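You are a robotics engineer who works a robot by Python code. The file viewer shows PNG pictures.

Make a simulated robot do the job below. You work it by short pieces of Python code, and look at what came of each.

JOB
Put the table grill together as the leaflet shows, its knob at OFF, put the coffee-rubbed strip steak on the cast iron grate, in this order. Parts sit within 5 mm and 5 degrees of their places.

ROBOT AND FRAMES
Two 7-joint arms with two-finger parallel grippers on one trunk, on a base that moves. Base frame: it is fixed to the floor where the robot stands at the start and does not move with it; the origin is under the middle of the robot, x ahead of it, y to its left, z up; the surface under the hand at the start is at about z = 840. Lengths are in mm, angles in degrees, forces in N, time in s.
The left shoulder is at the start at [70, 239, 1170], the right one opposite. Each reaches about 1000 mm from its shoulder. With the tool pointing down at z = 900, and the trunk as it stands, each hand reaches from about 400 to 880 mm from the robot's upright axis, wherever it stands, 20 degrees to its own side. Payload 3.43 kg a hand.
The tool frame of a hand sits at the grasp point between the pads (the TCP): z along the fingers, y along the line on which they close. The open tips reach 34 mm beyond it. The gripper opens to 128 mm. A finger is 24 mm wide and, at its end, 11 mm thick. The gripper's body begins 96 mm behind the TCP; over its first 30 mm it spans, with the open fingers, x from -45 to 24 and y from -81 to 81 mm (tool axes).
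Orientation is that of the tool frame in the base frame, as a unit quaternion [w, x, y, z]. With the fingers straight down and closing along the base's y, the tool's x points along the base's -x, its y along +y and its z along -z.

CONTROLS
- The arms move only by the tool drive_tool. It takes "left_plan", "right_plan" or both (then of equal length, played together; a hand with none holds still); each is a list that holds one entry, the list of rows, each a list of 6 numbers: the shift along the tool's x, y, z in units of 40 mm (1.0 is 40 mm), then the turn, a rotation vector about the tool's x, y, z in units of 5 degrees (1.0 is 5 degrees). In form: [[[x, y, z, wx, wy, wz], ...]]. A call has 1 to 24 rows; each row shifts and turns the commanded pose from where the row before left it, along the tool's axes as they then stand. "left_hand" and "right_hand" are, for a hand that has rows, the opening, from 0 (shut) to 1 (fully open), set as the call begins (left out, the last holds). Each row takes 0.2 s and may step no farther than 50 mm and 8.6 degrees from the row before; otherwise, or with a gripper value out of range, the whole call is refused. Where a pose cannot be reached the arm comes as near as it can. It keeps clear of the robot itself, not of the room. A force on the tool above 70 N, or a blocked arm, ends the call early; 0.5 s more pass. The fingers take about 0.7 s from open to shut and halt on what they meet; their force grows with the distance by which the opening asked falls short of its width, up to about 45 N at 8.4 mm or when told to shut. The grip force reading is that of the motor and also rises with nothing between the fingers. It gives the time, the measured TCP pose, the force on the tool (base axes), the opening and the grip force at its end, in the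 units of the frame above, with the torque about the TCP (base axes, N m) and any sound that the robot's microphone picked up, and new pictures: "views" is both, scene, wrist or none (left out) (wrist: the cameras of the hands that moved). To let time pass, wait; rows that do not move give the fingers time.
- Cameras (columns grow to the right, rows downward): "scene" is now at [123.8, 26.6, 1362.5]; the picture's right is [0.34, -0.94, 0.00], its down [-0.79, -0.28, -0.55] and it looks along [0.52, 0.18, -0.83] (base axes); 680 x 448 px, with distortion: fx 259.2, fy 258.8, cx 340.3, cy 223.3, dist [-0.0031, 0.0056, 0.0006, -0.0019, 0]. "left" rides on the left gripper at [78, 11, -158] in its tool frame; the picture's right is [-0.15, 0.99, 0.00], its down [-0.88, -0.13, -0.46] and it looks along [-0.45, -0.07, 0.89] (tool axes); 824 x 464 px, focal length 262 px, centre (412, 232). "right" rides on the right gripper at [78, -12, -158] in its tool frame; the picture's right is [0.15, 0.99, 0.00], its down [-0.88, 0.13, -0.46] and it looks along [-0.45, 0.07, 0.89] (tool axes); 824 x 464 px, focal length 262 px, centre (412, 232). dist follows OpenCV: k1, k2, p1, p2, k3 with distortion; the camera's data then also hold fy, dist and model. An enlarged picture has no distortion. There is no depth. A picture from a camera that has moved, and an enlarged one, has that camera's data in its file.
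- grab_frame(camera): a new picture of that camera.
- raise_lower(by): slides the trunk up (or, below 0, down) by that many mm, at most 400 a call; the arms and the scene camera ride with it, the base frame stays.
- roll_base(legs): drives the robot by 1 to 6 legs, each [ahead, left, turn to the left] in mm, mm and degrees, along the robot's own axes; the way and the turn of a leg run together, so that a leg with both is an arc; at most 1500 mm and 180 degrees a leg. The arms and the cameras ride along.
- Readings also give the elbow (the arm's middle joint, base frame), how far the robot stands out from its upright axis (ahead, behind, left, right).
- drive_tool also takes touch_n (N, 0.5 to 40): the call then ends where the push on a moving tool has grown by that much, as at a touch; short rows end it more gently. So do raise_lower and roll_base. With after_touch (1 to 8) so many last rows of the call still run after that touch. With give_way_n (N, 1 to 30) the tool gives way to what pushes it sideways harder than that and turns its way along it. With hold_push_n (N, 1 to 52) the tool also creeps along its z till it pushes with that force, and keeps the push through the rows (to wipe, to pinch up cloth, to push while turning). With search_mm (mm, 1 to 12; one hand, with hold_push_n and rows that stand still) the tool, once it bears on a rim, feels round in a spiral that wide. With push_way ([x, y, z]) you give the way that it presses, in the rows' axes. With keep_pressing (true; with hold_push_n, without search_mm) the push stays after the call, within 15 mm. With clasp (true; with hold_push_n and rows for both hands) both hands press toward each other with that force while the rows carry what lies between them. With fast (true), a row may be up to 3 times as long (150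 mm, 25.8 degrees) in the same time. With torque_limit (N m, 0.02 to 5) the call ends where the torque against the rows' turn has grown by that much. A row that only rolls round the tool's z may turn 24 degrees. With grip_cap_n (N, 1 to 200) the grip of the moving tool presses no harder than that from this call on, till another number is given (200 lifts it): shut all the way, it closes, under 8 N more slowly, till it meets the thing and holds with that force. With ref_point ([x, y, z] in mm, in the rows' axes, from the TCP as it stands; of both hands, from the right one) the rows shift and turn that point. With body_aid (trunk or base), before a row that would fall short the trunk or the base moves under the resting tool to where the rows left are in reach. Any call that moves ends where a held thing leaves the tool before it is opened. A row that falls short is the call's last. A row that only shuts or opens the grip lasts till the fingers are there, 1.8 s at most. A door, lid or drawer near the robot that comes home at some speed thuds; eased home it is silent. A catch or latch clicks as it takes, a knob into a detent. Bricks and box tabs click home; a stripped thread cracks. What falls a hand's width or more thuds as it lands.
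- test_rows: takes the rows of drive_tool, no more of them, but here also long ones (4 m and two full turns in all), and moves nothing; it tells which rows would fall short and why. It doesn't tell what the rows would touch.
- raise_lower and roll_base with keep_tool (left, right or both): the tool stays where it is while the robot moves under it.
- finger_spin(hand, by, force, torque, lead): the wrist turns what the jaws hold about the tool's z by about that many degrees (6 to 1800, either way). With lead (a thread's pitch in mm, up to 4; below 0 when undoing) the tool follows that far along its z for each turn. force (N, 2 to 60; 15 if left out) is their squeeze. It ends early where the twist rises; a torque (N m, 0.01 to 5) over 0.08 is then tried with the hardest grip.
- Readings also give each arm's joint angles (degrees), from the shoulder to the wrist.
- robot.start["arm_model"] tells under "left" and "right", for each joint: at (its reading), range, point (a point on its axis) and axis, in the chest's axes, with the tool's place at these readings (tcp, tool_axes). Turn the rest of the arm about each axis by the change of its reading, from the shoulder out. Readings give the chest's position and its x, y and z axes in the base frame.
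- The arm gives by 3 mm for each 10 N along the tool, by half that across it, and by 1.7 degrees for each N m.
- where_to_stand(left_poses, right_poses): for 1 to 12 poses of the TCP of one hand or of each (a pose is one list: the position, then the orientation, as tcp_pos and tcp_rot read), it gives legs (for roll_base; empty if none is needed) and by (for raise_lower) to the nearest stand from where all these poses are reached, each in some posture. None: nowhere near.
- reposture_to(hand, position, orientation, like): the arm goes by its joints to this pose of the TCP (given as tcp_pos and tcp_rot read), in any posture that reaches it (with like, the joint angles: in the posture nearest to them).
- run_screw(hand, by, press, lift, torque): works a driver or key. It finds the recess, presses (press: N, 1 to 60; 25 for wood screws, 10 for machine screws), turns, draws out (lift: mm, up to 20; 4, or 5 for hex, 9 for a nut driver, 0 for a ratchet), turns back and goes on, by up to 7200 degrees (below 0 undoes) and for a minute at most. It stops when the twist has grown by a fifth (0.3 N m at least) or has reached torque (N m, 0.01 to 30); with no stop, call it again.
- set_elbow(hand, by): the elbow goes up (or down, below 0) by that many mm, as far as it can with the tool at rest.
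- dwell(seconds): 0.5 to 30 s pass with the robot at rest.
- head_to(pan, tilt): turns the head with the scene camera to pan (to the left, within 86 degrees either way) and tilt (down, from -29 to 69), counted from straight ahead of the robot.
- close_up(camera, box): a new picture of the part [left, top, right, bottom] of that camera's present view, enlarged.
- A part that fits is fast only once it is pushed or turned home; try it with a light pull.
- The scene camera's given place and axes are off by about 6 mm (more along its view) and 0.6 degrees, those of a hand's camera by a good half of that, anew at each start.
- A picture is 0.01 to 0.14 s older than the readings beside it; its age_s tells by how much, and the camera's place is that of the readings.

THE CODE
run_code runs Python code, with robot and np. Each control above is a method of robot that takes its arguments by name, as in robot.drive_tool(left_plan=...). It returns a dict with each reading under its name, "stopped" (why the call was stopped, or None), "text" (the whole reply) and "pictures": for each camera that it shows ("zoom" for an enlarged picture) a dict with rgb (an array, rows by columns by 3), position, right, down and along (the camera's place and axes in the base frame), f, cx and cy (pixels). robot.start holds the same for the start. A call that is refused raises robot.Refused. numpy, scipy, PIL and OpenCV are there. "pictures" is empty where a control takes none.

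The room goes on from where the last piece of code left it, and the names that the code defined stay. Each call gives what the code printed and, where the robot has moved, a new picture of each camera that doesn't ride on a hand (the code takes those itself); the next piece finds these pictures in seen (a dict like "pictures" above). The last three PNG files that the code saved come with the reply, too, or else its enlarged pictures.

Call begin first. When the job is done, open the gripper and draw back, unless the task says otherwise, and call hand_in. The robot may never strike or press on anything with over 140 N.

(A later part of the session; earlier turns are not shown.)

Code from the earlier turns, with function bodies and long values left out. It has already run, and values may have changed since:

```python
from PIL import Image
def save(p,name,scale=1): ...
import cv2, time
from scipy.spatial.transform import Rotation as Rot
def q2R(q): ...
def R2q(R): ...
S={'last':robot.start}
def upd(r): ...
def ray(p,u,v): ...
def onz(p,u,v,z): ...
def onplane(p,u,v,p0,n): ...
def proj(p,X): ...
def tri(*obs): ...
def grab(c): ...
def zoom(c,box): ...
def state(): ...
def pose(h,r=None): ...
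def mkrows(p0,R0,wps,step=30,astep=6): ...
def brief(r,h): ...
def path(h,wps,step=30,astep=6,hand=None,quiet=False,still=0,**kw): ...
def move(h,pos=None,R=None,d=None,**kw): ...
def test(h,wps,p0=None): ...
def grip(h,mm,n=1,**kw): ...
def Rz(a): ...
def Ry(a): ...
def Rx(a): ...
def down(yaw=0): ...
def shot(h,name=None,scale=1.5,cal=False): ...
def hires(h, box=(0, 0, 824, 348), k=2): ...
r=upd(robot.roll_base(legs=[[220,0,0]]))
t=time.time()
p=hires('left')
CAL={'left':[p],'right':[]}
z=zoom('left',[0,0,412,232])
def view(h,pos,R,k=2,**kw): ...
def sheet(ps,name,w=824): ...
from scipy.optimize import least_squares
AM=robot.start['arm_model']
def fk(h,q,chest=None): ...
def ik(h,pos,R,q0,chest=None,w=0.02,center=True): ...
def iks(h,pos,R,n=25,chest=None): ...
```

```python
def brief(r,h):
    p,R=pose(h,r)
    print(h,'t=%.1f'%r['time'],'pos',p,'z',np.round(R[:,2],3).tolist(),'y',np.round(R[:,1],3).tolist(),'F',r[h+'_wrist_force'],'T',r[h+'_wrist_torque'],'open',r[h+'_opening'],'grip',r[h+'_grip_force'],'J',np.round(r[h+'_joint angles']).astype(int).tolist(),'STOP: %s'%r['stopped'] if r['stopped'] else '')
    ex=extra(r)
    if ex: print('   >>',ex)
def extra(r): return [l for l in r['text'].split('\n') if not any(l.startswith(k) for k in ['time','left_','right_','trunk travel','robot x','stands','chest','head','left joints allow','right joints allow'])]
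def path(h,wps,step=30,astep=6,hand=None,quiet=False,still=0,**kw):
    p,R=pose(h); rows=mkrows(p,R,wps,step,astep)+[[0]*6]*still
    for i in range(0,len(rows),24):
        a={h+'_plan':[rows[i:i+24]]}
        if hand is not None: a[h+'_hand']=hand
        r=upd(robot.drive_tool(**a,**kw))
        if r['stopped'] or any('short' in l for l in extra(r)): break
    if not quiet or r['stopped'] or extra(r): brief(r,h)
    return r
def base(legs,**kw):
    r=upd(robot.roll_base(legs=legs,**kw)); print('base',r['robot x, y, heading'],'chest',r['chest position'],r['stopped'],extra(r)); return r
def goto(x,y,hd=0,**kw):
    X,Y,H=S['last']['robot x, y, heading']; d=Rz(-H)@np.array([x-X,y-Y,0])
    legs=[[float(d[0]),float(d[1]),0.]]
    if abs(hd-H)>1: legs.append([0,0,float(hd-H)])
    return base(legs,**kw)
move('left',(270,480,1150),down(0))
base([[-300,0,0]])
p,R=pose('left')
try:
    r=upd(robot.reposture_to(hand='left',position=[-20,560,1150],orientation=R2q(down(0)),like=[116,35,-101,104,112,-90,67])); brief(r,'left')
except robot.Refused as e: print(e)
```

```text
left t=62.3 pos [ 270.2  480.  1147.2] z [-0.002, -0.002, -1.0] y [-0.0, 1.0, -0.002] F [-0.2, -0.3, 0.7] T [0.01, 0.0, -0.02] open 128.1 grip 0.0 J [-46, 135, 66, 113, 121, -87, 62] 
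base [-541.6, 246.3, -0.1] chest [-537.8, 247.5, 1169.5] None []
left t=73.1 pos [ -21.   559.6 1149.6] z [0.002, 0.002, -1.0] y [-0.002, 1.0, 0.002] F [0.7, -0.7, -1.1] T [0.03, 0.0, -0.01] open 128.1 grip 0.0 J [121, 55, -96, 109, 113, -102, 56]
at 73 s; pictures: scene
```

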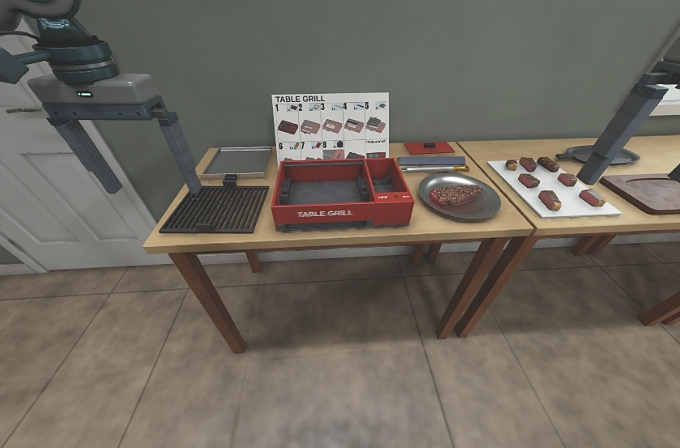

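```python
goto(-240,200)
CAL={'left':[],'right':[]}
for pos,R in [((330,330,1110),down(0)),((330,300,1100),down(50)),((330,330,1100),down(100)),((330,330,1080),down(-40)),((330,300,1100),down(-85)),((330,330,1150),Ry(-25)@down(0)),((300,380,1080),Rx(-20)@down(10)),((300,200,1080),Rx(20)@down(-10))]:
    view('left',pos,R)
sheet(CAL['left'],'a.png')
```

```text
base [-239.4, 195.5, -0.1] chest [-236.4, 198.0, 1169.3] None []
left t=78.4 pos [ 330.9  329.8 1112.2] z [-0.002, 0.002, -1.0] y [-0.002, 1.0, 0.002] F [0.6, 0.2, 0.0] T [0.0, -0.01, -0.01] open 128.1 grip 0.0 J [115, 32, -97, 102, 112, -92, 69] 
left t=81.2 pos [ 328.   300.4 1097.8] z [0.005, -0.002, -1.0] y [-0.764, 0.645, -0.005] F [-0.1, 0.1, 0.2] T [-0.01, 0.05, 0.01] open 128.1 grip 0.1 J [118, 28, -103, 102, 114, -86, 120] 
left t=84.1 pos [ 328.6  330.5 1100. ] z [-0.003, 0.003, -1.0] y [-0.984, -0.176, 0.003] F [-0.1, 0.4, 0.8] T [0.04, 0.0, -0.04] open 128.1 grip 0.0 J [124, 30, -111, 103, 118, -82, 166] 
left t=90.0 pos [ 332.5  330.  1082. ] z [-0.002, 0.001, -1.0] y [0.641, 0.767, -0.001] F [0.6, 0.3, -0.3] T [0.05, 0.01, 0.02] open 128.1 grip 0.2 J [110, 32, -94, 103, 108, -92, 31] 
left t=92.7 pos [ 329.8  300.3 1099.3] z [0.003, 0.0, -1.0] y [0.997, 0.081, 0.003] F [-0.6, 0.7, 0.5] T [0.0, -0.02, -0.03] open 128.1 grip 0.1 J [108, 29, -88, 101, 107, -97, -11] 
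left t=96.8 pos [ 329.1  329.9 1150.6] z [0.42, -0.003, -0.908] y [-0.001, 1.0, -0.004] F [0.4, -0.3, 0.5] T [0.01, -0.05, -0.02] open 128.1 grip 0.1 J [119, 36, -93, 118, 92, -88, 83] 
left t=99.1 pos [ 299.5  379.2 1079.8] z [0.002, -0.344, -0.939] y [-0.172, 0.925, -0.339] F [-0.1, 0.4, -0.3] T [-0.02, 0.01, 0.02] open 128.1 grip 0.0 J [106, 50, -90, 113, 113, -79, 73] 
left t=101.9 pos [ 299.1  197.6 1078.3] z [-0.002, 0.344, -0.939] y [0.172, 0.925, 0.339] F [-0.6, 0.6, 0.5] T [0.01, 0.01, 0.01] open 128.1 grip 0.1 J [114, 6, -101, 92, 112, -101, 73]
at 102 s; pictures: scene, a.png
```

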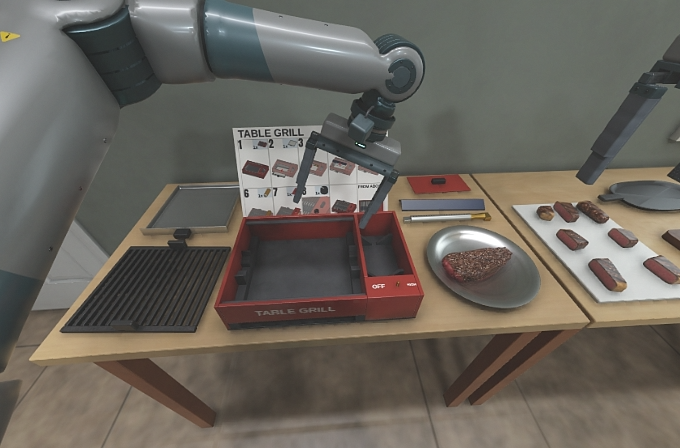

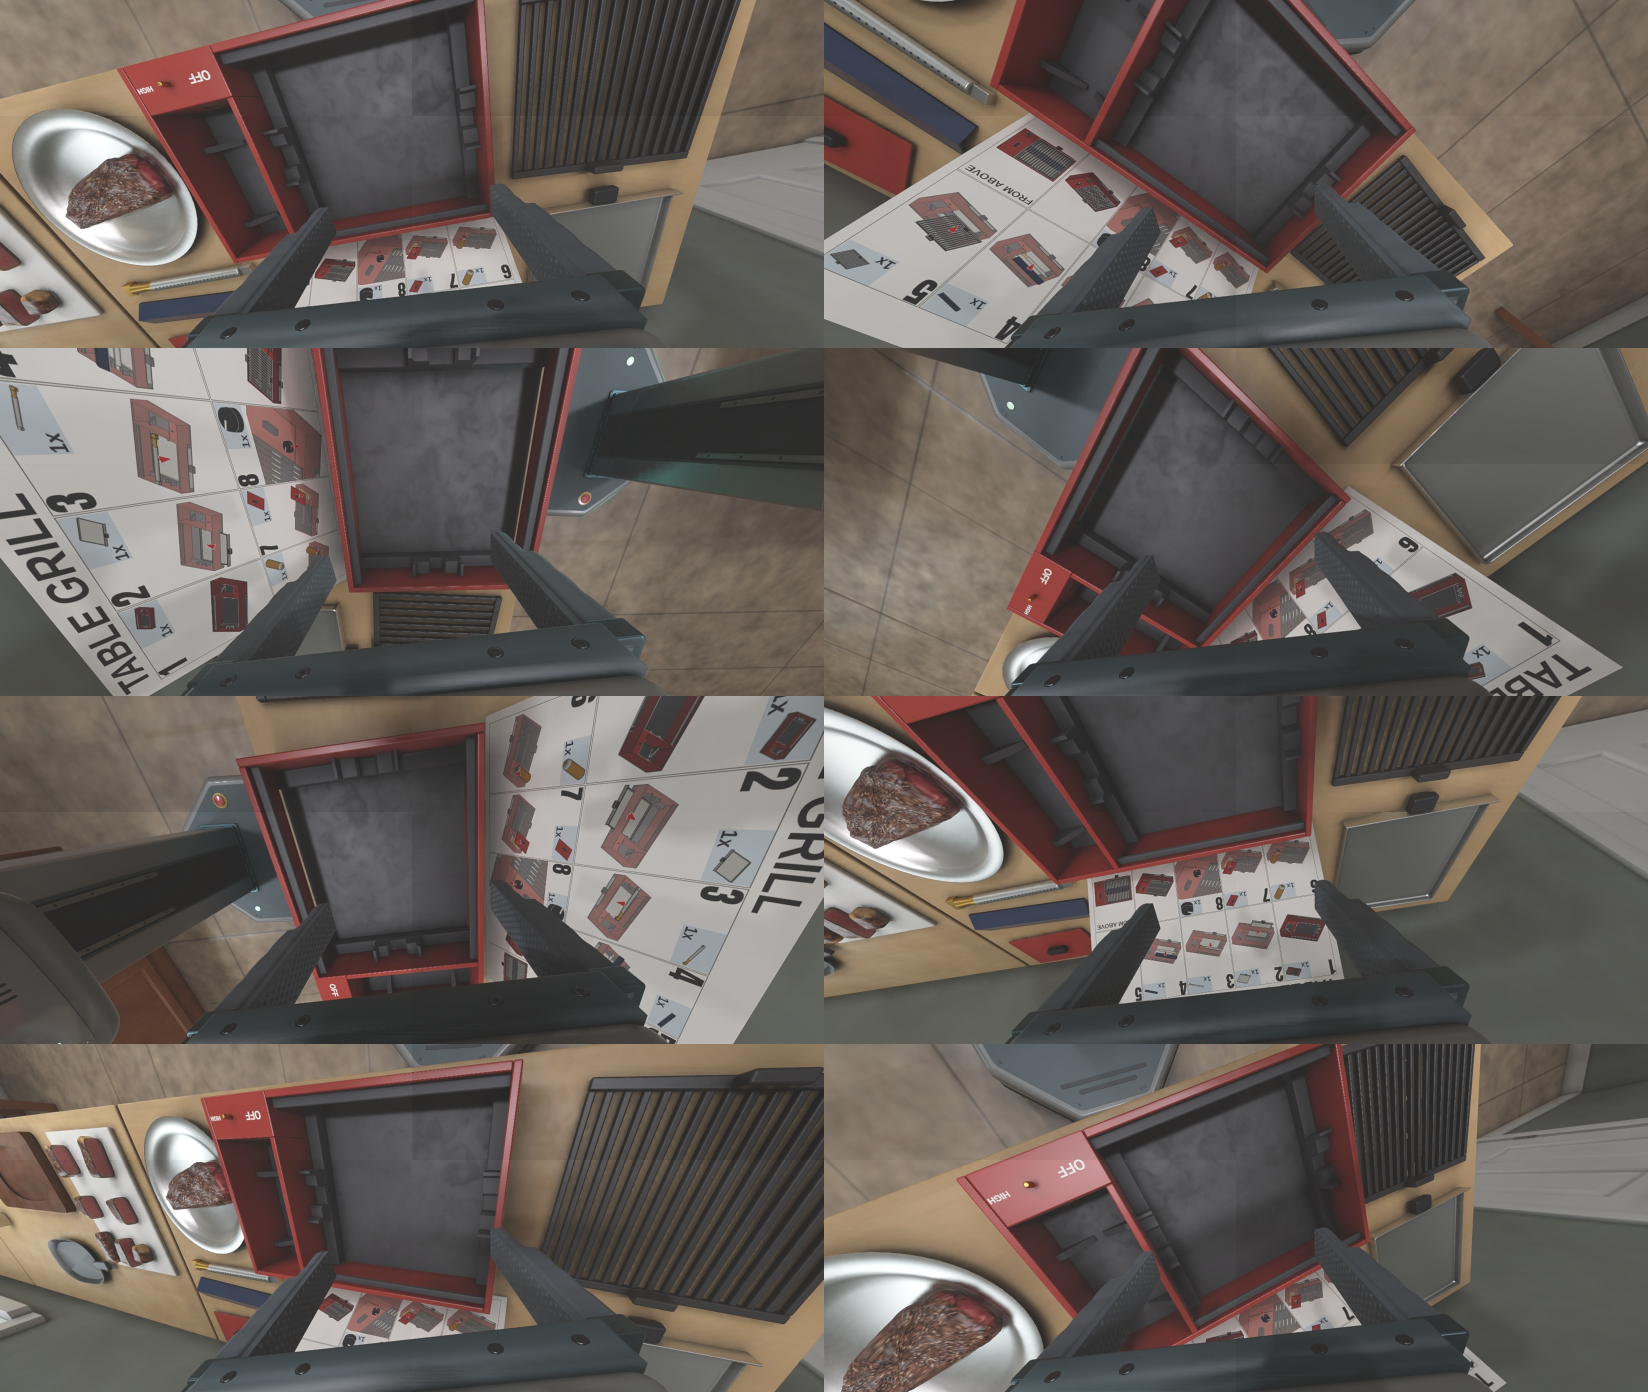

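```python
move('left',(280,650,1150),down(0))
move('right',(300,-50,1150),down(0))
for pos,R in [((330,120,1110),down(0)),((330,170,1100),down(-50)),((330,150,1100),down(-95)),((330,130,1080),down(40)),((330,170,1100),down(85)),((330,130,1150),Ry(-25)@down(0)),((300,60,1080),Rx(20)@down(-10)),((300,200,1080),Rx(-15)@down(10))]:
    view('right',pos,R)
sheet(CAL['right'],'a.png')
```

```text
left t=106.5 pos [ 281.2  653.7 1150.9] z [0.006, 0.002, -1.0] y [0.002, 1.0, 0.002] F [-1.0, -0.3, 0.2] T [0.03, 0.02, 0.01] open 128.1 grip 0.0 J [123, 66, -99, 101, 107, -108, 36] 
right t=108.8 pos [ 301.6  -50.6 1148.1] z [0.004, -0.002, -1.0] y [-0.004, 1.0, -0.002] F [0.7, -0.2, 0.3] T [0.01, -0.01, 0.0] open 128.1 grip 0.0 J [122, 45, -100, 106, -66, 97, -120] 
right t=111.1 pos [ 327.1  118.2 1110. ] z [-0.008, -0.004, -1.0] y [0.004, 1.0, -0.004] F [-0.5, -0.4, 0.0] T [0.01, 0.0, -0.01] open 128.1 grip 0.1 J [117, 25, -100, 99, -66, 88, -108] 
right t=114.0 pos [ 331.9  173.9 1101.2] z [0.003, 0.001, -1.0] y [0.765, 0.644, 0.003] F [0.6, 0.4, 0.5] T [0.02, 0.0, -0.01] open 128.1 grip 0.2 J [121, 17, -107, 95, -61, 81, -59] 
right t=116.6 pos [ 329.9  150.6 1100.8] z [-0.0, -0.003, -1.0] y [0.996, -0.086, 0.0] F [-0.2, 0.6, -0.4] T [0.01, 0.02, -0.04] open 128.1 grip 0.0 J [126, 18, -115, 97, -57, 76, -18] 
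right t=122.2 pos [ 329.1  128.2 1077.6] z [0.001, 0.003, -1.0] y [-0.64, 0.769, 0.001] F [-0.3, 0.3, 0.0] T [0.0, 0.01, -0.02] open 128.1 grip 0.2 J [112, 24, -97, 100, -71, 88, -145] 
right t=124.2 pos [ 327.6  160.5 1096.8] z [0.002, 0.004, -1.0] y [-0.959, 0.284, -0.001] F [-1.2, -0.4, -0.1] T [0.02, 0.02, 0.0] open 128.1 grip 0.0 J [90, 17, -64, 98, -87, 115, -172] 
   >> ['right hand out of reach, approached as far as the arm can: row 7 (row 7: joint 6, 7 at its end (1 is at the shoulder); short by 6.0 mm and 6.0 degrees)']
right t=124.7 pos [ 328.   160.7 1096.7] z [0.002, 0.001, -1.0] y [-0.959, 0.284, -0.001] F [-0.5, 0.8, 0.1] T [-0.04, 0.0, 0.0] open 128.1 grip 0.1 J [90, 17, -64, 98, -87, 115, -172] 
right t=128.4 pos [ 329.6  131.  1149.9] z [0.424, 0.002, -0.906] y [0.002, 1.0, 0.002] F [-0.5, -0.1, -0.5] T [0.0, -0.01, 0.01] open 128.1 grip 0.0 J [107, 26, -79, 115, -94, 100, -92] 
right t=130.7 pos [ 298.2   59.6 1078.6] z [0.001, 0.342, -0.94] y [0.176, 0.925, 0.337] F [0.7, 0.0, -0.2] T [-0.01, -0.04, -0.01] open 128.1 grip 0.1 J [91, 43, -71, 113, -75, 89, -98] 
right t=133.2 pos [ 301.9  202.  1081. ] z [0.002, -0.261, -0.965] y [-0.179, 0.95, -0.257] F [-0.3, 0.2, -0.9] T [0.04, 0.01, -0.01] open 128.1 grip 0.0 J [111, 8, -96, 94, -71, 100, -107]
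at 133 s; pictures: scene, a.png
```

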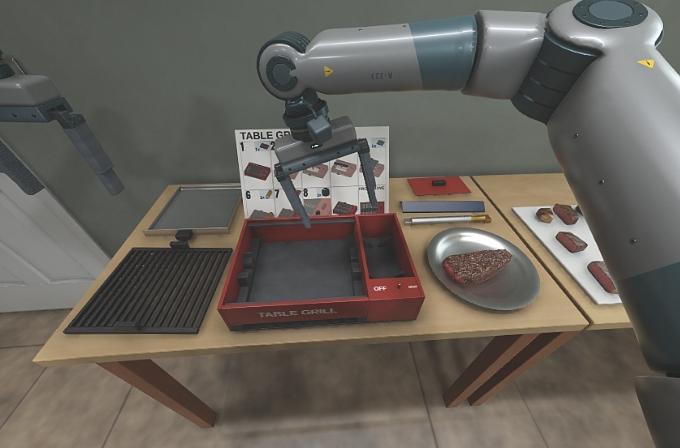

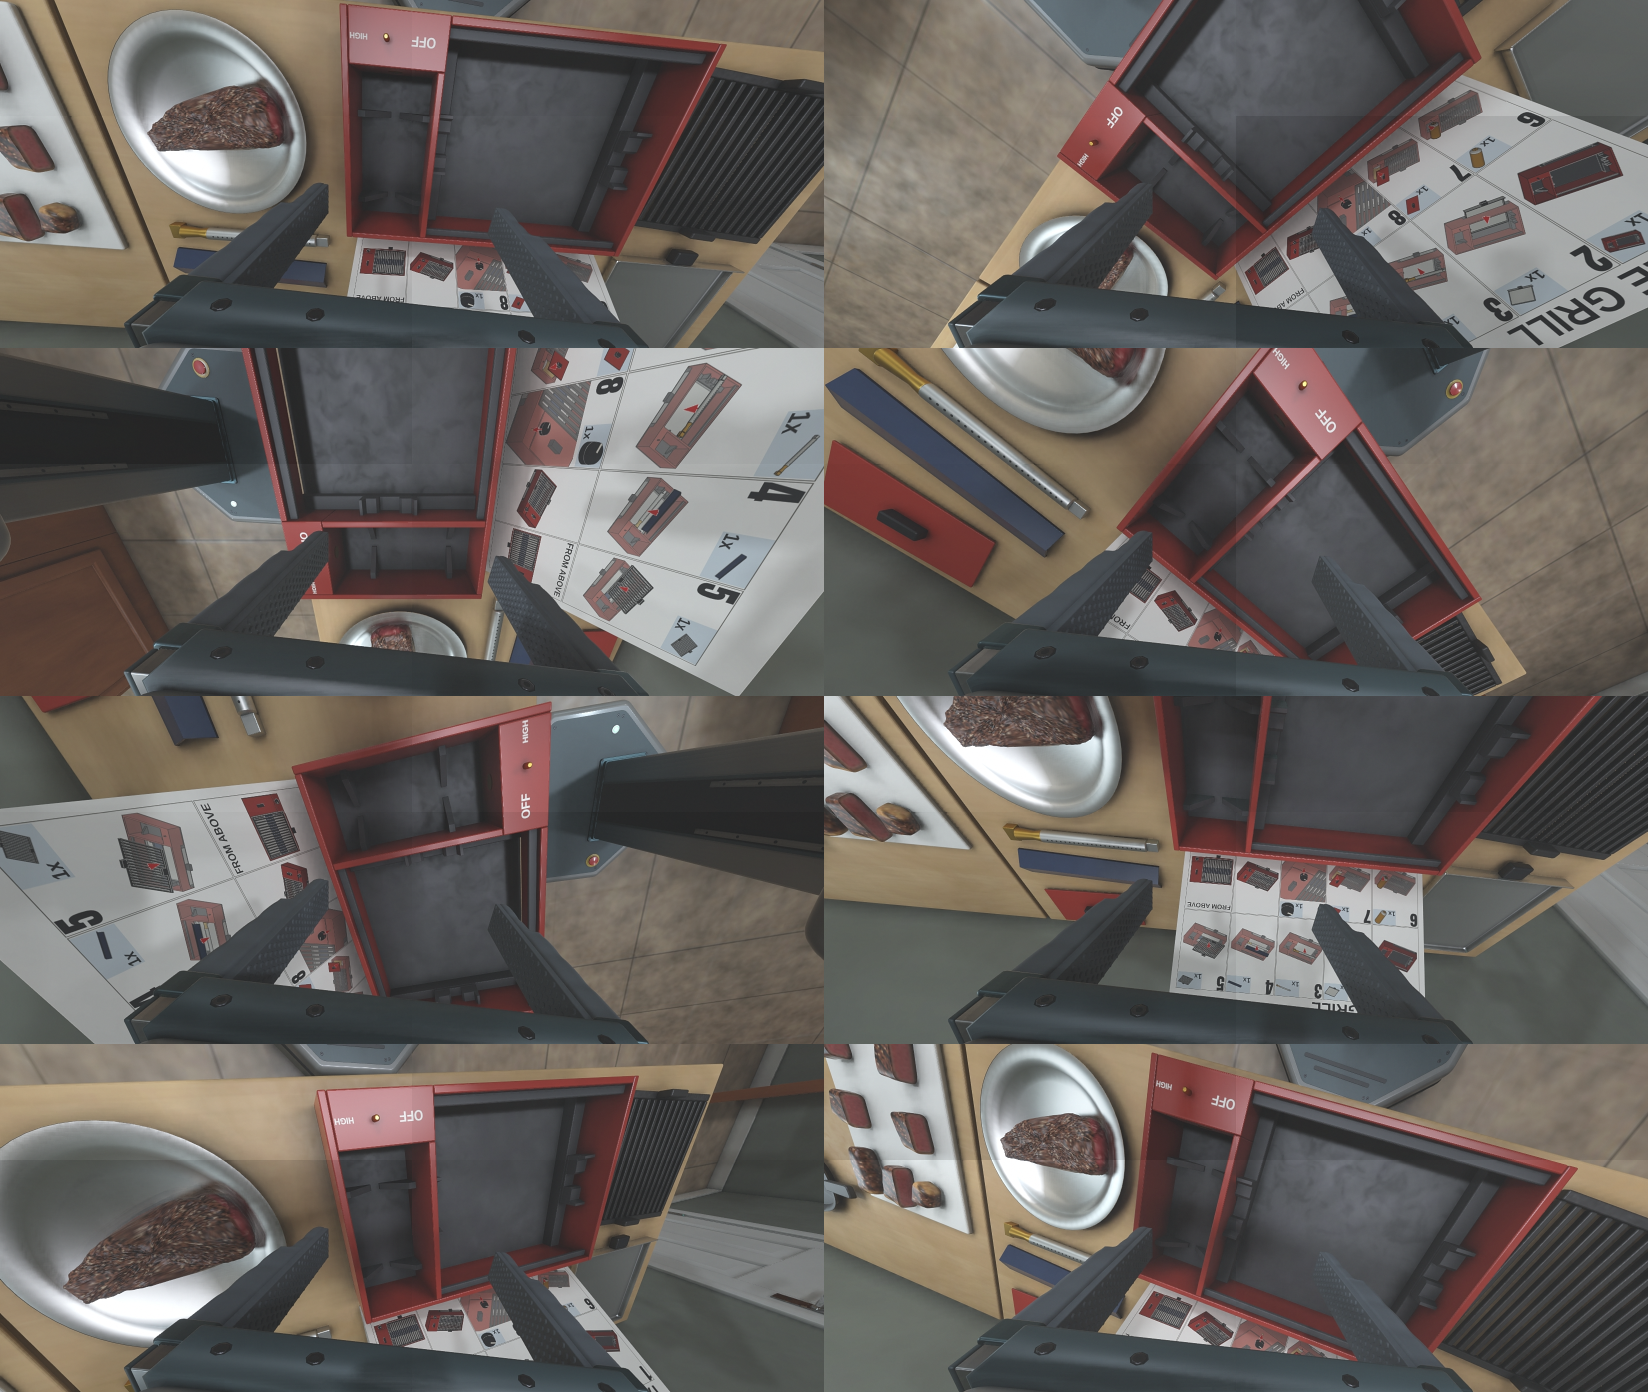

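```python
move('right',(300,-100,1150),down(0))
def camR(p): return np.c_[p['right'],p['down'],p['along']]
def rect(p,o,e1,e2,w,hh,res=0.5,mask=None):
    a,b=np.meshgrid(np.arange(int(w/res))*res,np.arange(int(hh/res))*res)
    X=np.array(o,float)+a[...,None]*np.array(e1)+b[...,None]*np.array(e2)
    Y=(X-np.array(p['position']))@camR(p)
    u=(p['cx']+p['f']*Y[...,0]/Y[...,2]).astype(np.float32); v=(p['cy']+p['f']*Y[...,1]/Y[...,2]).astype(np.float32)
    im=cv2.remap(p['rgb'],u-0.5,v-0.5,cv2.INTER_CUBIC)
    m=cv2.remap(np.ones(p['rgb'].shape[:2],np.uint8) if mask is None else mask,u,v,cv2.INTER_NEAREST)*(Y[...,2]>0)
    return im,m.astype(np.uint8),u,v
MASK={}
for h,poly in dict(left=[(370,696),(400,630),(560,470),(650,405),(680,460),(640,600),(1060,560),(975,410),(985,360),(1090,405),(1300,560),(1370,696)],right=[(240,696),(250,620),(480,440),(650,360),(665,420),(590,570),(1020,610),(980,470),(990,405),(1100,470),(1310,696)]).items():
    m=np.ones((696,1648),np.uint8); cv2.fillPoly(m,[np.array(poly)],0); MASK[h]=m
ey=np.array([-0.059,0.998,0]); ex=np.array([0.998,0.059,0]); up=np.array([109,6.4,266.]);up/=np.linalg.norm(up)
planes={'leaf':(np.array([610,63.5,1106.])+ey*400,-ey,-up,410,290),
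 'panel':(np.array([235,150,940.]),-ey,-ex,130,80),
 'floor':(np.array([400,410,853.]),-ey,-ex,240,230),
 'steak':(np.array([390,-40,880.]),-ey,-ex,220,140)}
V=CAL['left']+CAL['right']
rs={k:[rect(p,*pl,mask=MASK[p['cam']]) for p in V] for k,pl in planes.items()}
def tile(ims,n=4,w=410):
    ims=[cv2.resize(i,(w,int(i.shape[0]*w/i.shape[1])),interpolation=cv2.INTER_AREA) for i in ims]
    while len(ims)%n: ims.append(np.zeros_like(ims[0]))
    return np.vstack([np.hstack(ims[i:i+n]) for i in range(0,len(ims),n)])
Image.fromarray(tile([r[0]*r[1][...,None] for r in rs['leaf']])).save('a.png')
Image.fromarray(tile([r[0]*r[1][...,None] for r in rs['panel']])).save('b.png')
```

```text
right t=136.0 pos [ 300.3 -102.2 1147.1] z [-0.002, 0.002, -1.0] y [0.0, 1.0, 0.002] F [-0.3, 0.8, 0.0] T [-0.01, 0.0, 0.0] open 128.1 grip 0.1 J [116, 52, -92, 106, -69, 102, -124]
at 136 s; pictures: scene, a.png, b.png
```

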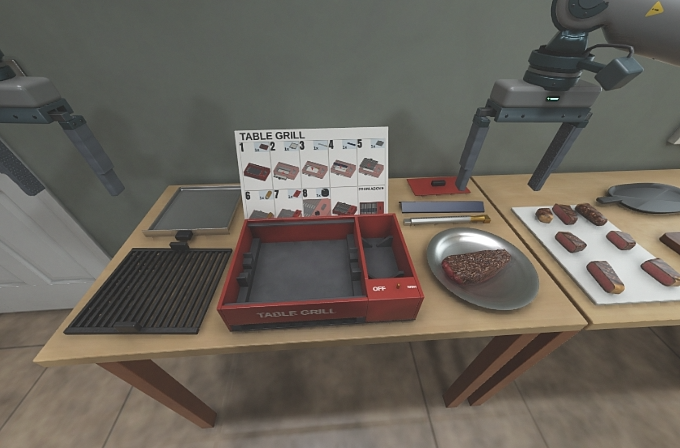

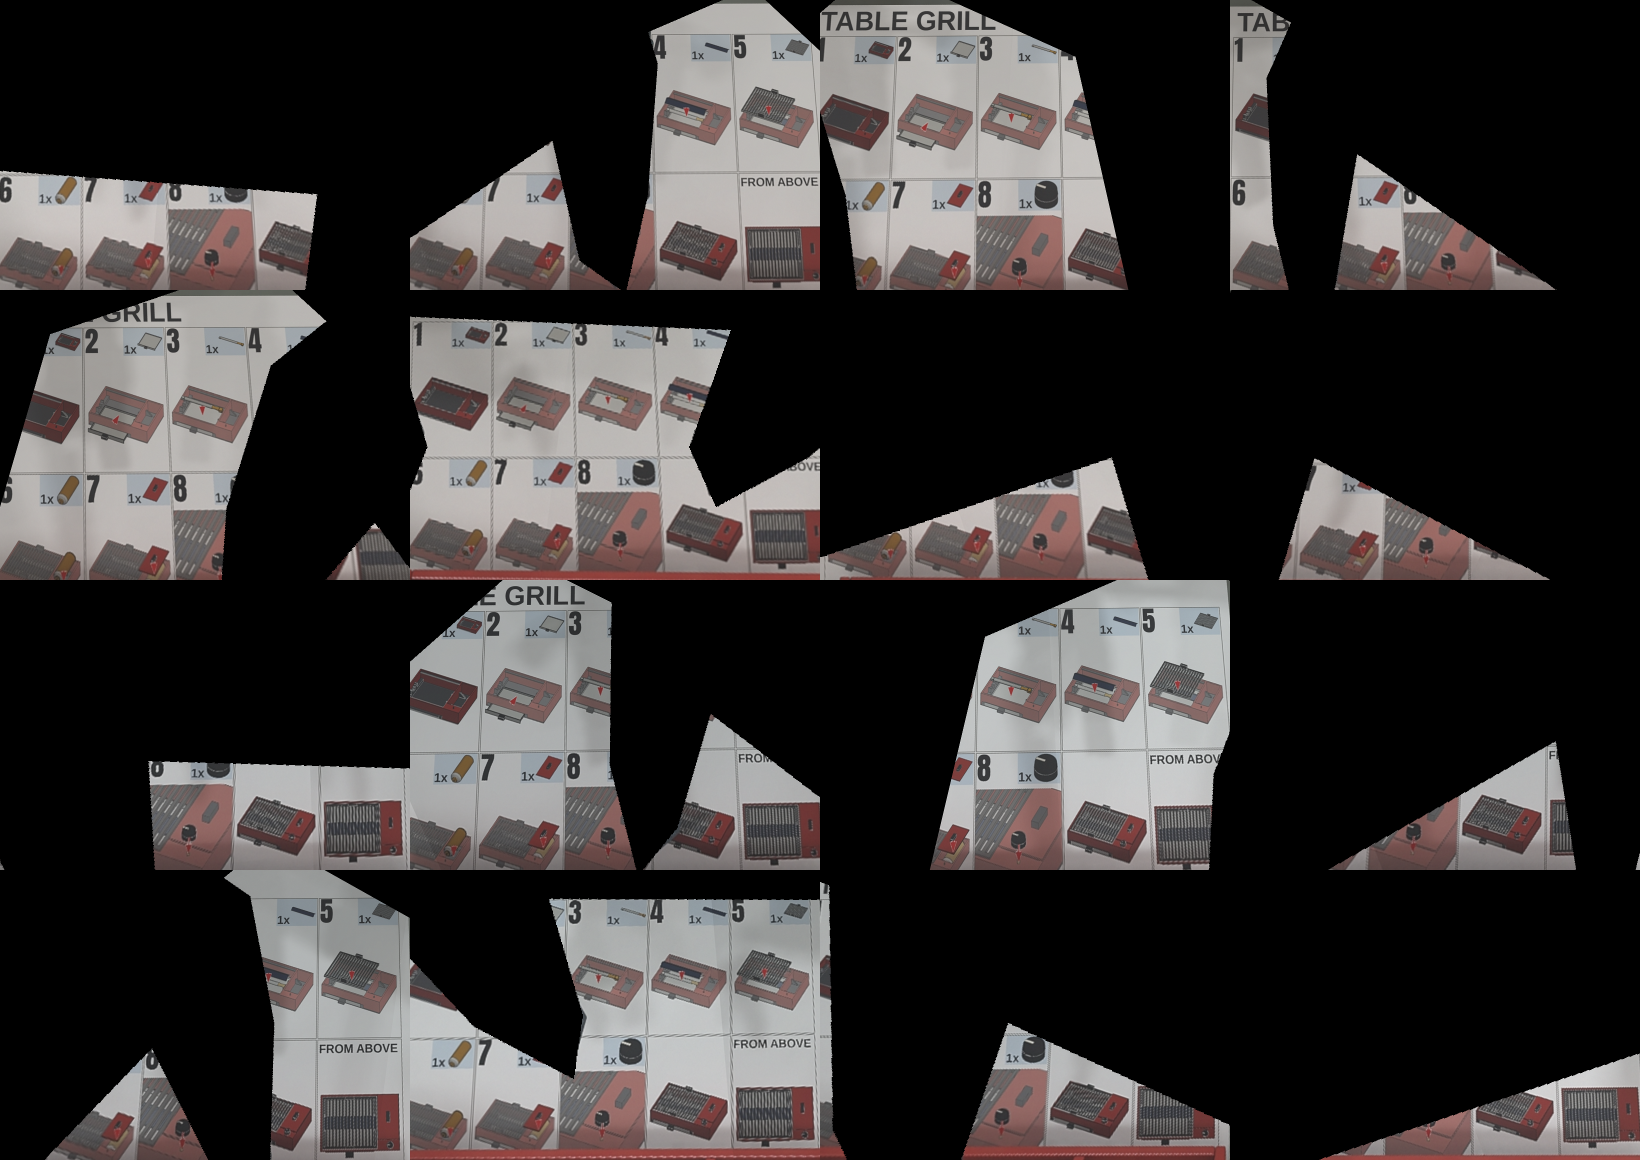

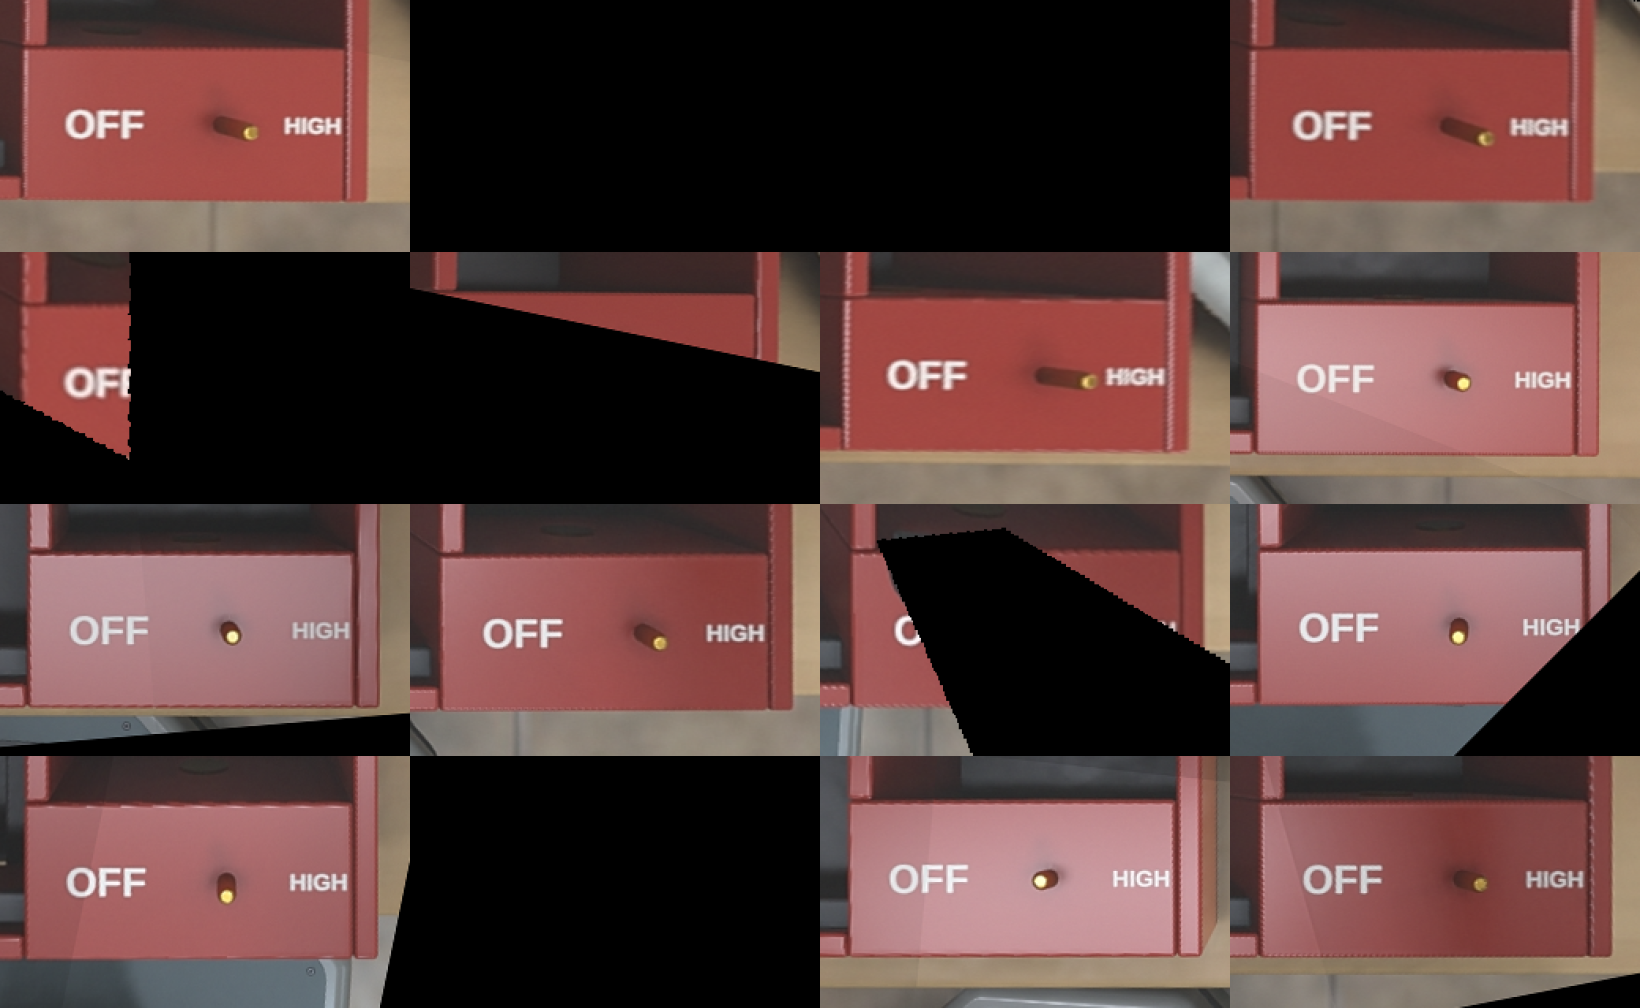

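```python
def hp(im):
    g=cv2.cvtColor(im,cv2.COLOR_RGB2GRAY).astype(np.float32); g=cv2.GaussianBlur(g,(0,0),1.2); return g-cv2.GaussianBlur(g,(0,0),12)
def subpix(c,x,y):
    def f(a,b,c_): 
        d=a-2*b+c_; return 0 if abs(d)<1e-9 else 0.5*(a-c_)/d
    return x+f(c[y,x-1],c[y,x],c[y,x+1]), y+f(c[y-1,x],c[y,x],c[y+1,x])
def tracks_for(R_,pts=None,hw=20,sr=30,th=0.8,nmax=25,md=40):
    G=[hp(r[0]) for r in R_]; M=[cv2.erode(r[1],np.ones((2*hw+5,2*hw+5),np.uint8),borderValue=0) for r in R_]
    T=[];used=[]
    order=np.argsort([-m.sum() for m in M])
    for i in order[:6]:
        if pts is None:
            c=cv2.goodFeaturesToTrack(G[i],nmax,0.05,md,mask=M[i],blockSize=15)
            if c is None: continue
            c=c[:,0].astype(int)
        else: c=pts
        for x,y in c:
            if not M[i][y,x] or any(np.hypot(x-a,y-b)<md for a,b in used): continue
            t=G[i][y-hw:y+hw+1,x-hw:x+hw+1]; tr=[]
            for j in range(len(R_)):
                x0,y0=max(0,x-hw-sr),max(0,y-hw-sr); w=G[j][y0:y+hw+sr+1,x0:x+hw+sr+1]
                cc=cv2.matchTemplate(w,t,cv2.TM_CCOEFF_NORMED); _,mx,_,(bx,by)=cv2.minMaxLoc(cc)
                if mx<th or bx in(0,cc.shape[1]-1) or by in (0,cc.shape[0]-1): continue
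                fx,fy=subpix(cc,bx,by); fx+=x0+hw; fy+=y0+hw
                if not M[j][int(fy),int(fx)]: continue
                tr.append((j,float(cv2.getRectSubPix(R_[j][2],(1,1),(fx,fy))[0,0]),float(cv2.getRectSubPix(R_[j][3],(1,1),(fx,fy))[0,0])))
            if len(tr)>=3: T.append(tr); used.append((x,y))
    return T
T=tracks_for(rs['leaf']); Xs=np.array([tri(*[(V[j],u,v) for j,u,v in tr])[0] for tr in T])
c=np.median(Xs,0); 
for it in range(3):
    n=np.linalg.svd(Xs-c)[2][2]; d=(Xs-c)@n; keep=np.abs(d)<2*d.std(); Xs=Xs[keep]; c=Xs.mean(0)
print(len(T),c,n*100,d.std())
n=n*np.sign(n[2]); e1=np.cross([0,0,1],n); e1/=np.linalg.norm(e1); e2=np.cross(n,e1)
if e1[1]>0:e1=-e1
if e2[2]>0:e2=-e2
o=np.array([610,63.5,1106.])-e1*430; o=o-n*((o-c)@n)
planes['leaf']=(o,e1,e2,440,300); rs['leaf']=[rect(p,*planes['leaf'],mask=MASK[p['cam']]) for p in V]
TT={'leaf':tracks_for(rs['leaf'],sr=16),'panel':tracks_for(rs['panel'],pts=[(66,80),(200,80)],hw=22,sr=12),'floor':tracks_for(rs['floor'],hw=35,sr=14,th=0.7,md=50),'steak':tracks_for(rs['steak'],sr=20,th=0.75,md=30)}
print({k:(len(v),sum(map(len,v))) for k,v in TT.items()})
```

```text
code20:11: RuntimeWarning: overflow encountered in scalar negative
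  order=np.argsort([-m.sum() for m in M])
48 [529.8 241.  994.5] [ 87.1  10.7 -48. ] 1.8843211280658834
{'leaf': (48, 242), 'panel': (2, 17), 'floor': (27, 243), 'steak': (25, 128)}
at 136 s; pictures: none, as the robot has not moved
```

```python
from scipy.sparse import lil_matrix
T=[t for v in TT.values() for t in v]
def BA(V,T,cams=('left','right'),sp=0.8,sa=0.15):
    X0=np.array([tri(*[(V[j],u,v) for j,u,v in tr])[0] for tr in T])
    obs=np.array([(i,j,u,v) for i,tr in enumerate(T) for j,u,v in tr]); I=obs[:,0].astype(int);J=obs[:,1].astype(int)
    nv=len(V); ci=np.array([cams.index(p['cam']) for p in V]); nc=len(cams)
    P0=np.array([p['position'] for p in V]); R0=np.array([camR(p) for p in V]); F=np.array([p['f'] for p in V]); C=np.array([[p['cx'],p['cy']] for p in V])
    def f(x):
        he=x[:6*nc].reshape(nc,6); pv=x[6*nc:6*nc+6*nv].reshape(nv,6); X=x[6*nc+6*nv:].reshape(-1,3)
        R=Rot.from_rotvec(np.radians(pv[:,3:])).as_matrix()@R0@Rot.from_rotvec(np.radians(he[ci,3:])).as_matrix()
        P=P0+np.einsum('nij,nj->ni',R0,he[ci,:3])+pv[:,:3]
        Y=np.einsum('nji,nj->ni',R[J],X[I]-P[J]); uv=C[J]+F[J,None]*Y[:,:2]/Y[:,2:]
        return np.r_[((uv-obs[:,2:])/0.4).ravel(),(pv/np.array([sp]*3+[sa]*3)).ravel(),(he/np.array([3.]*3+[0.35]*3)).ravel()]
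    x0=np.r_[np.zeros(6*nc+6*nv),X0.ravel()]
    A=lil_matrix((2*len(obs)+6*nv+6*nc,len(x0)),dtype=int)
    for k in range(len(obs)):
        A[2*k:2*k+2,6*ci[J[k]]:6*ci[J[k]]+6]=1; A[2*k:2*k+2,6*nc+6*J[k]:6*nc+6*J[k]+6]=1; A[2*k:2*k+2,6*nc+6*nv+3*I[k]:6*nc+6*nv+3*I[k]+3]=1
    for k in range(6*nv): A[2*len(obs)+k,6*nc+k]=1
    for k in range(6*nc): A[2*len(obs)+6*nv+k,k]=1
    from scipy.optimize._numdiff import approx_derivative
    x=x0.copy()
    for it in range(15):
        r=f(x); Jm=approx_derivative(f,x,method='2-point',abs_step=1e-4,sparsity=A).toarray()
        w=np.ones(len(r)); e=np.hypot(r[0:2*len(obs):2],r[1:2*len(obs):2]); w[:2*len(obs)]=np.repeat(1/(1+(e/(2 if it>3 else 10))**2),2)
        H=Jm.T@(Jm*w[:,None]); x=x-np.linalg.solve(H+1e-6*np.eye(len(x)),Jm.T@(w*r))
    cov=np.linalg.inv(H+1e-6*np.eye(len(x)))
    print('median px',np.median(e)*0.4,'n',len(e))
    return x[:6*nc].reshape(nc,6),x[6*nc:6*nc+6*nv].reshape(nv,6),x[6*nc+6*nv:].reshape(-1,3),np.sqrt(np.diag(cov))[:6*nc].reshape(nc,6)
he,pv,X,sd=BA(V,T)
np.set_printoptions(precision=2)
print(he,'\n',sd,'\n',pv)
k=0
for n_,v in TT.items():
    if n_ in('panel','floor'): print(n_,X[k:k+len(v)])
    k+=len(v)
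np.set_printoptions(precision=1)
```

```text
median px 0.1345470295435248 n 630
[[ 0.54  0.2  -4.41  0.01  0.24 -0.4 ]
 [ 0.33 -1.16  2.35  0.05  0.01  0.05]] 
 [[0.43 0.58 1.14 0.07 0.08 0.11]
 [0.47 0.58 1.13 0.07 0.08 0.11]] 
 [[ 0.62  0.2  -0.25 -0.02  0.06 -0.01]
 [ 0.48 -0.09  0.17  0.03  0.01  0.04]
 [ 0.64 -0.35 -0.31  0.01 -0.07 -0.07]
 [ 0.19  0.43  1.   -0.02  0.02 -0.  ]
 [ 0.07  0.32 -0.24 -0.02 -0.09 -0.03]
 [-0.52 -0.46 -0.51  0.02  0.1   0.1 ]
 [ 0.01 -0.07 -0.24 -0.01  0.04  0.04]
 [ 0.72  0.46  0.59 -0.07 -0.13 -0.02]
 [ 0.22 -0.37  0.52  0.02 -0.03  0.08]
 [ 0.1  -0.58 -0.09 -0.02 -0.08 -0.05]
 [-0.98 -0.11 -0.37  0.01  0.09  0.  ]
 [-0.59  0.3  -0.   -0.    0.03 -0.07]
 [-0.63 -0.16 -0.06 -0.01 -0.07  0.06]
 [ 0.4   0.22 -0.18  0.14  0.07 -0.  ]
 [-0.19 -0.2  -0.09  0.01  0.06  0.02]
 [-0.54  0.44  0.05 -0.04 -0.03  0.04]]
panel [[197.08 113.45 941.15]
 [201.5   45.8  940.85]]
floor [[240.4  298.89 854.74]
 [193.65 366.88 855.47]
 [235.6  374.63 854.91]
 [210.58 310.04 855.33]
 [270.11 351.95 854.39]
 [243.71 350.26 854.52]
 [241.11 271.62 855.14]
 [292.13 373.61 854.88]
 [219.37 334.5  855.  ]
 [207.58 269.01 855.48]
 [310.37 354.74 855.32]
 [297.43 309.48 855.29]
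 [191.97 330.5  854.61]
 [247.47 180.91 854.41]
 [269.48 293.81 854.77]
 [203.57 212.86 855.42]
 [204.45 237.92 855.26]
 [240.73 231.62 855.09]
 [293.92 189.91 855.46]
 [276.5  210.94 855.19]
 [272.93 236.34 854.94]
 [329.94 186.05 851.8 ]
 [339.68 341.13 854.67]
 [363.58 366.2  851.51]
 [268.84 317.   854.76]
 [372.93 252.19 854.43]
 [288.17 260.16 855.16]]
at 136 s; pictures: none, as the robot has not moved
```

```python
HE={'left':he[0].copy(),'right':he[1].copy()}
def fix(p,h=None,pv=None):
    h=h or p['cam']
    if h not in HE or p.get('fixed'): return p
    p=dict(p); R0=camR(p); R=R0@Rot.from_rotvec(np.radians(HE[h][3:])).as_matrix(); P=np.array(p['position'])+R0@HE[h][:3]
    if pv is not None: R=Rot.from_rotvec(np.radians(pv[3:])).as_matrix()@R; P=P+pv[:3]
    p.update(position=P,right=R[:,0],down=R[:,1],along=R[:,2],fixed=True,cam=h); return p
VF=[fix(p,pv=pv[i]) for i,p in enumerate(V)]
def ortho(p,z,xr,yr,res=0.4,O=(0,0),yaw=0,grid=20,name=None,lab=True,gain=1.0):
    # picture: up = +x, left = +y in the frame (O,yaw)
    ex=Rz(yaw)[:,0];ey=Rz(yaw)[:,1]; o=np.array([O[0],O[1],z])+ex*xr[1]+ey*yr[1]
    im,m,_,_=rect(p,o,-ey,-ex,yr[1]-yr[0],xr[1]-xr[0],res); im=np.clip(255*(im/255.)**(1/gain),0,255).astype(np.uint8)*m[...,None]; im=np.ascontiguousarray(im)
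    if grid:
        for x in np.arange(np.ceil(xr[0]/grid)*grid,xr[1],grid):
            r=int(round((xr[1]-x)/res)); cv2.putText(im,'%d'%x,(2,r+4),0,0.4,(255,255,0),1)
            for y in np.arange(np.ceil(yr[0]/grid)*grid,yr[1],grid):
                c=int(round((yr[1]-y)/res)); cv2.drawMarker(im,(c,r),(0,255,0),cv2.MARKER_CROSS,5,1)
        for y in np.arange(np.ceil(yr[0]/grid)*grid,yr[1],grid):
            c=int(round((yr[1]-y)/res)); cv2.putText(im,'%d'%y,(c-12,12),0,0.4,(255,255,0),1)
    if name: Image.fromarray(im).save(name)
    return im
def png(im,name): Image.fromarray(im).save(name)
ortho(VF[8],941,(140,450),(10,460),res=0.33,name='a.png',gain=1.4)
ortho(VF[0],941,(140,450),(10,460),res=0.33,name='b.png',gain=1.4);
```

```text
at 136 s; pictures: a.png, b.png
```

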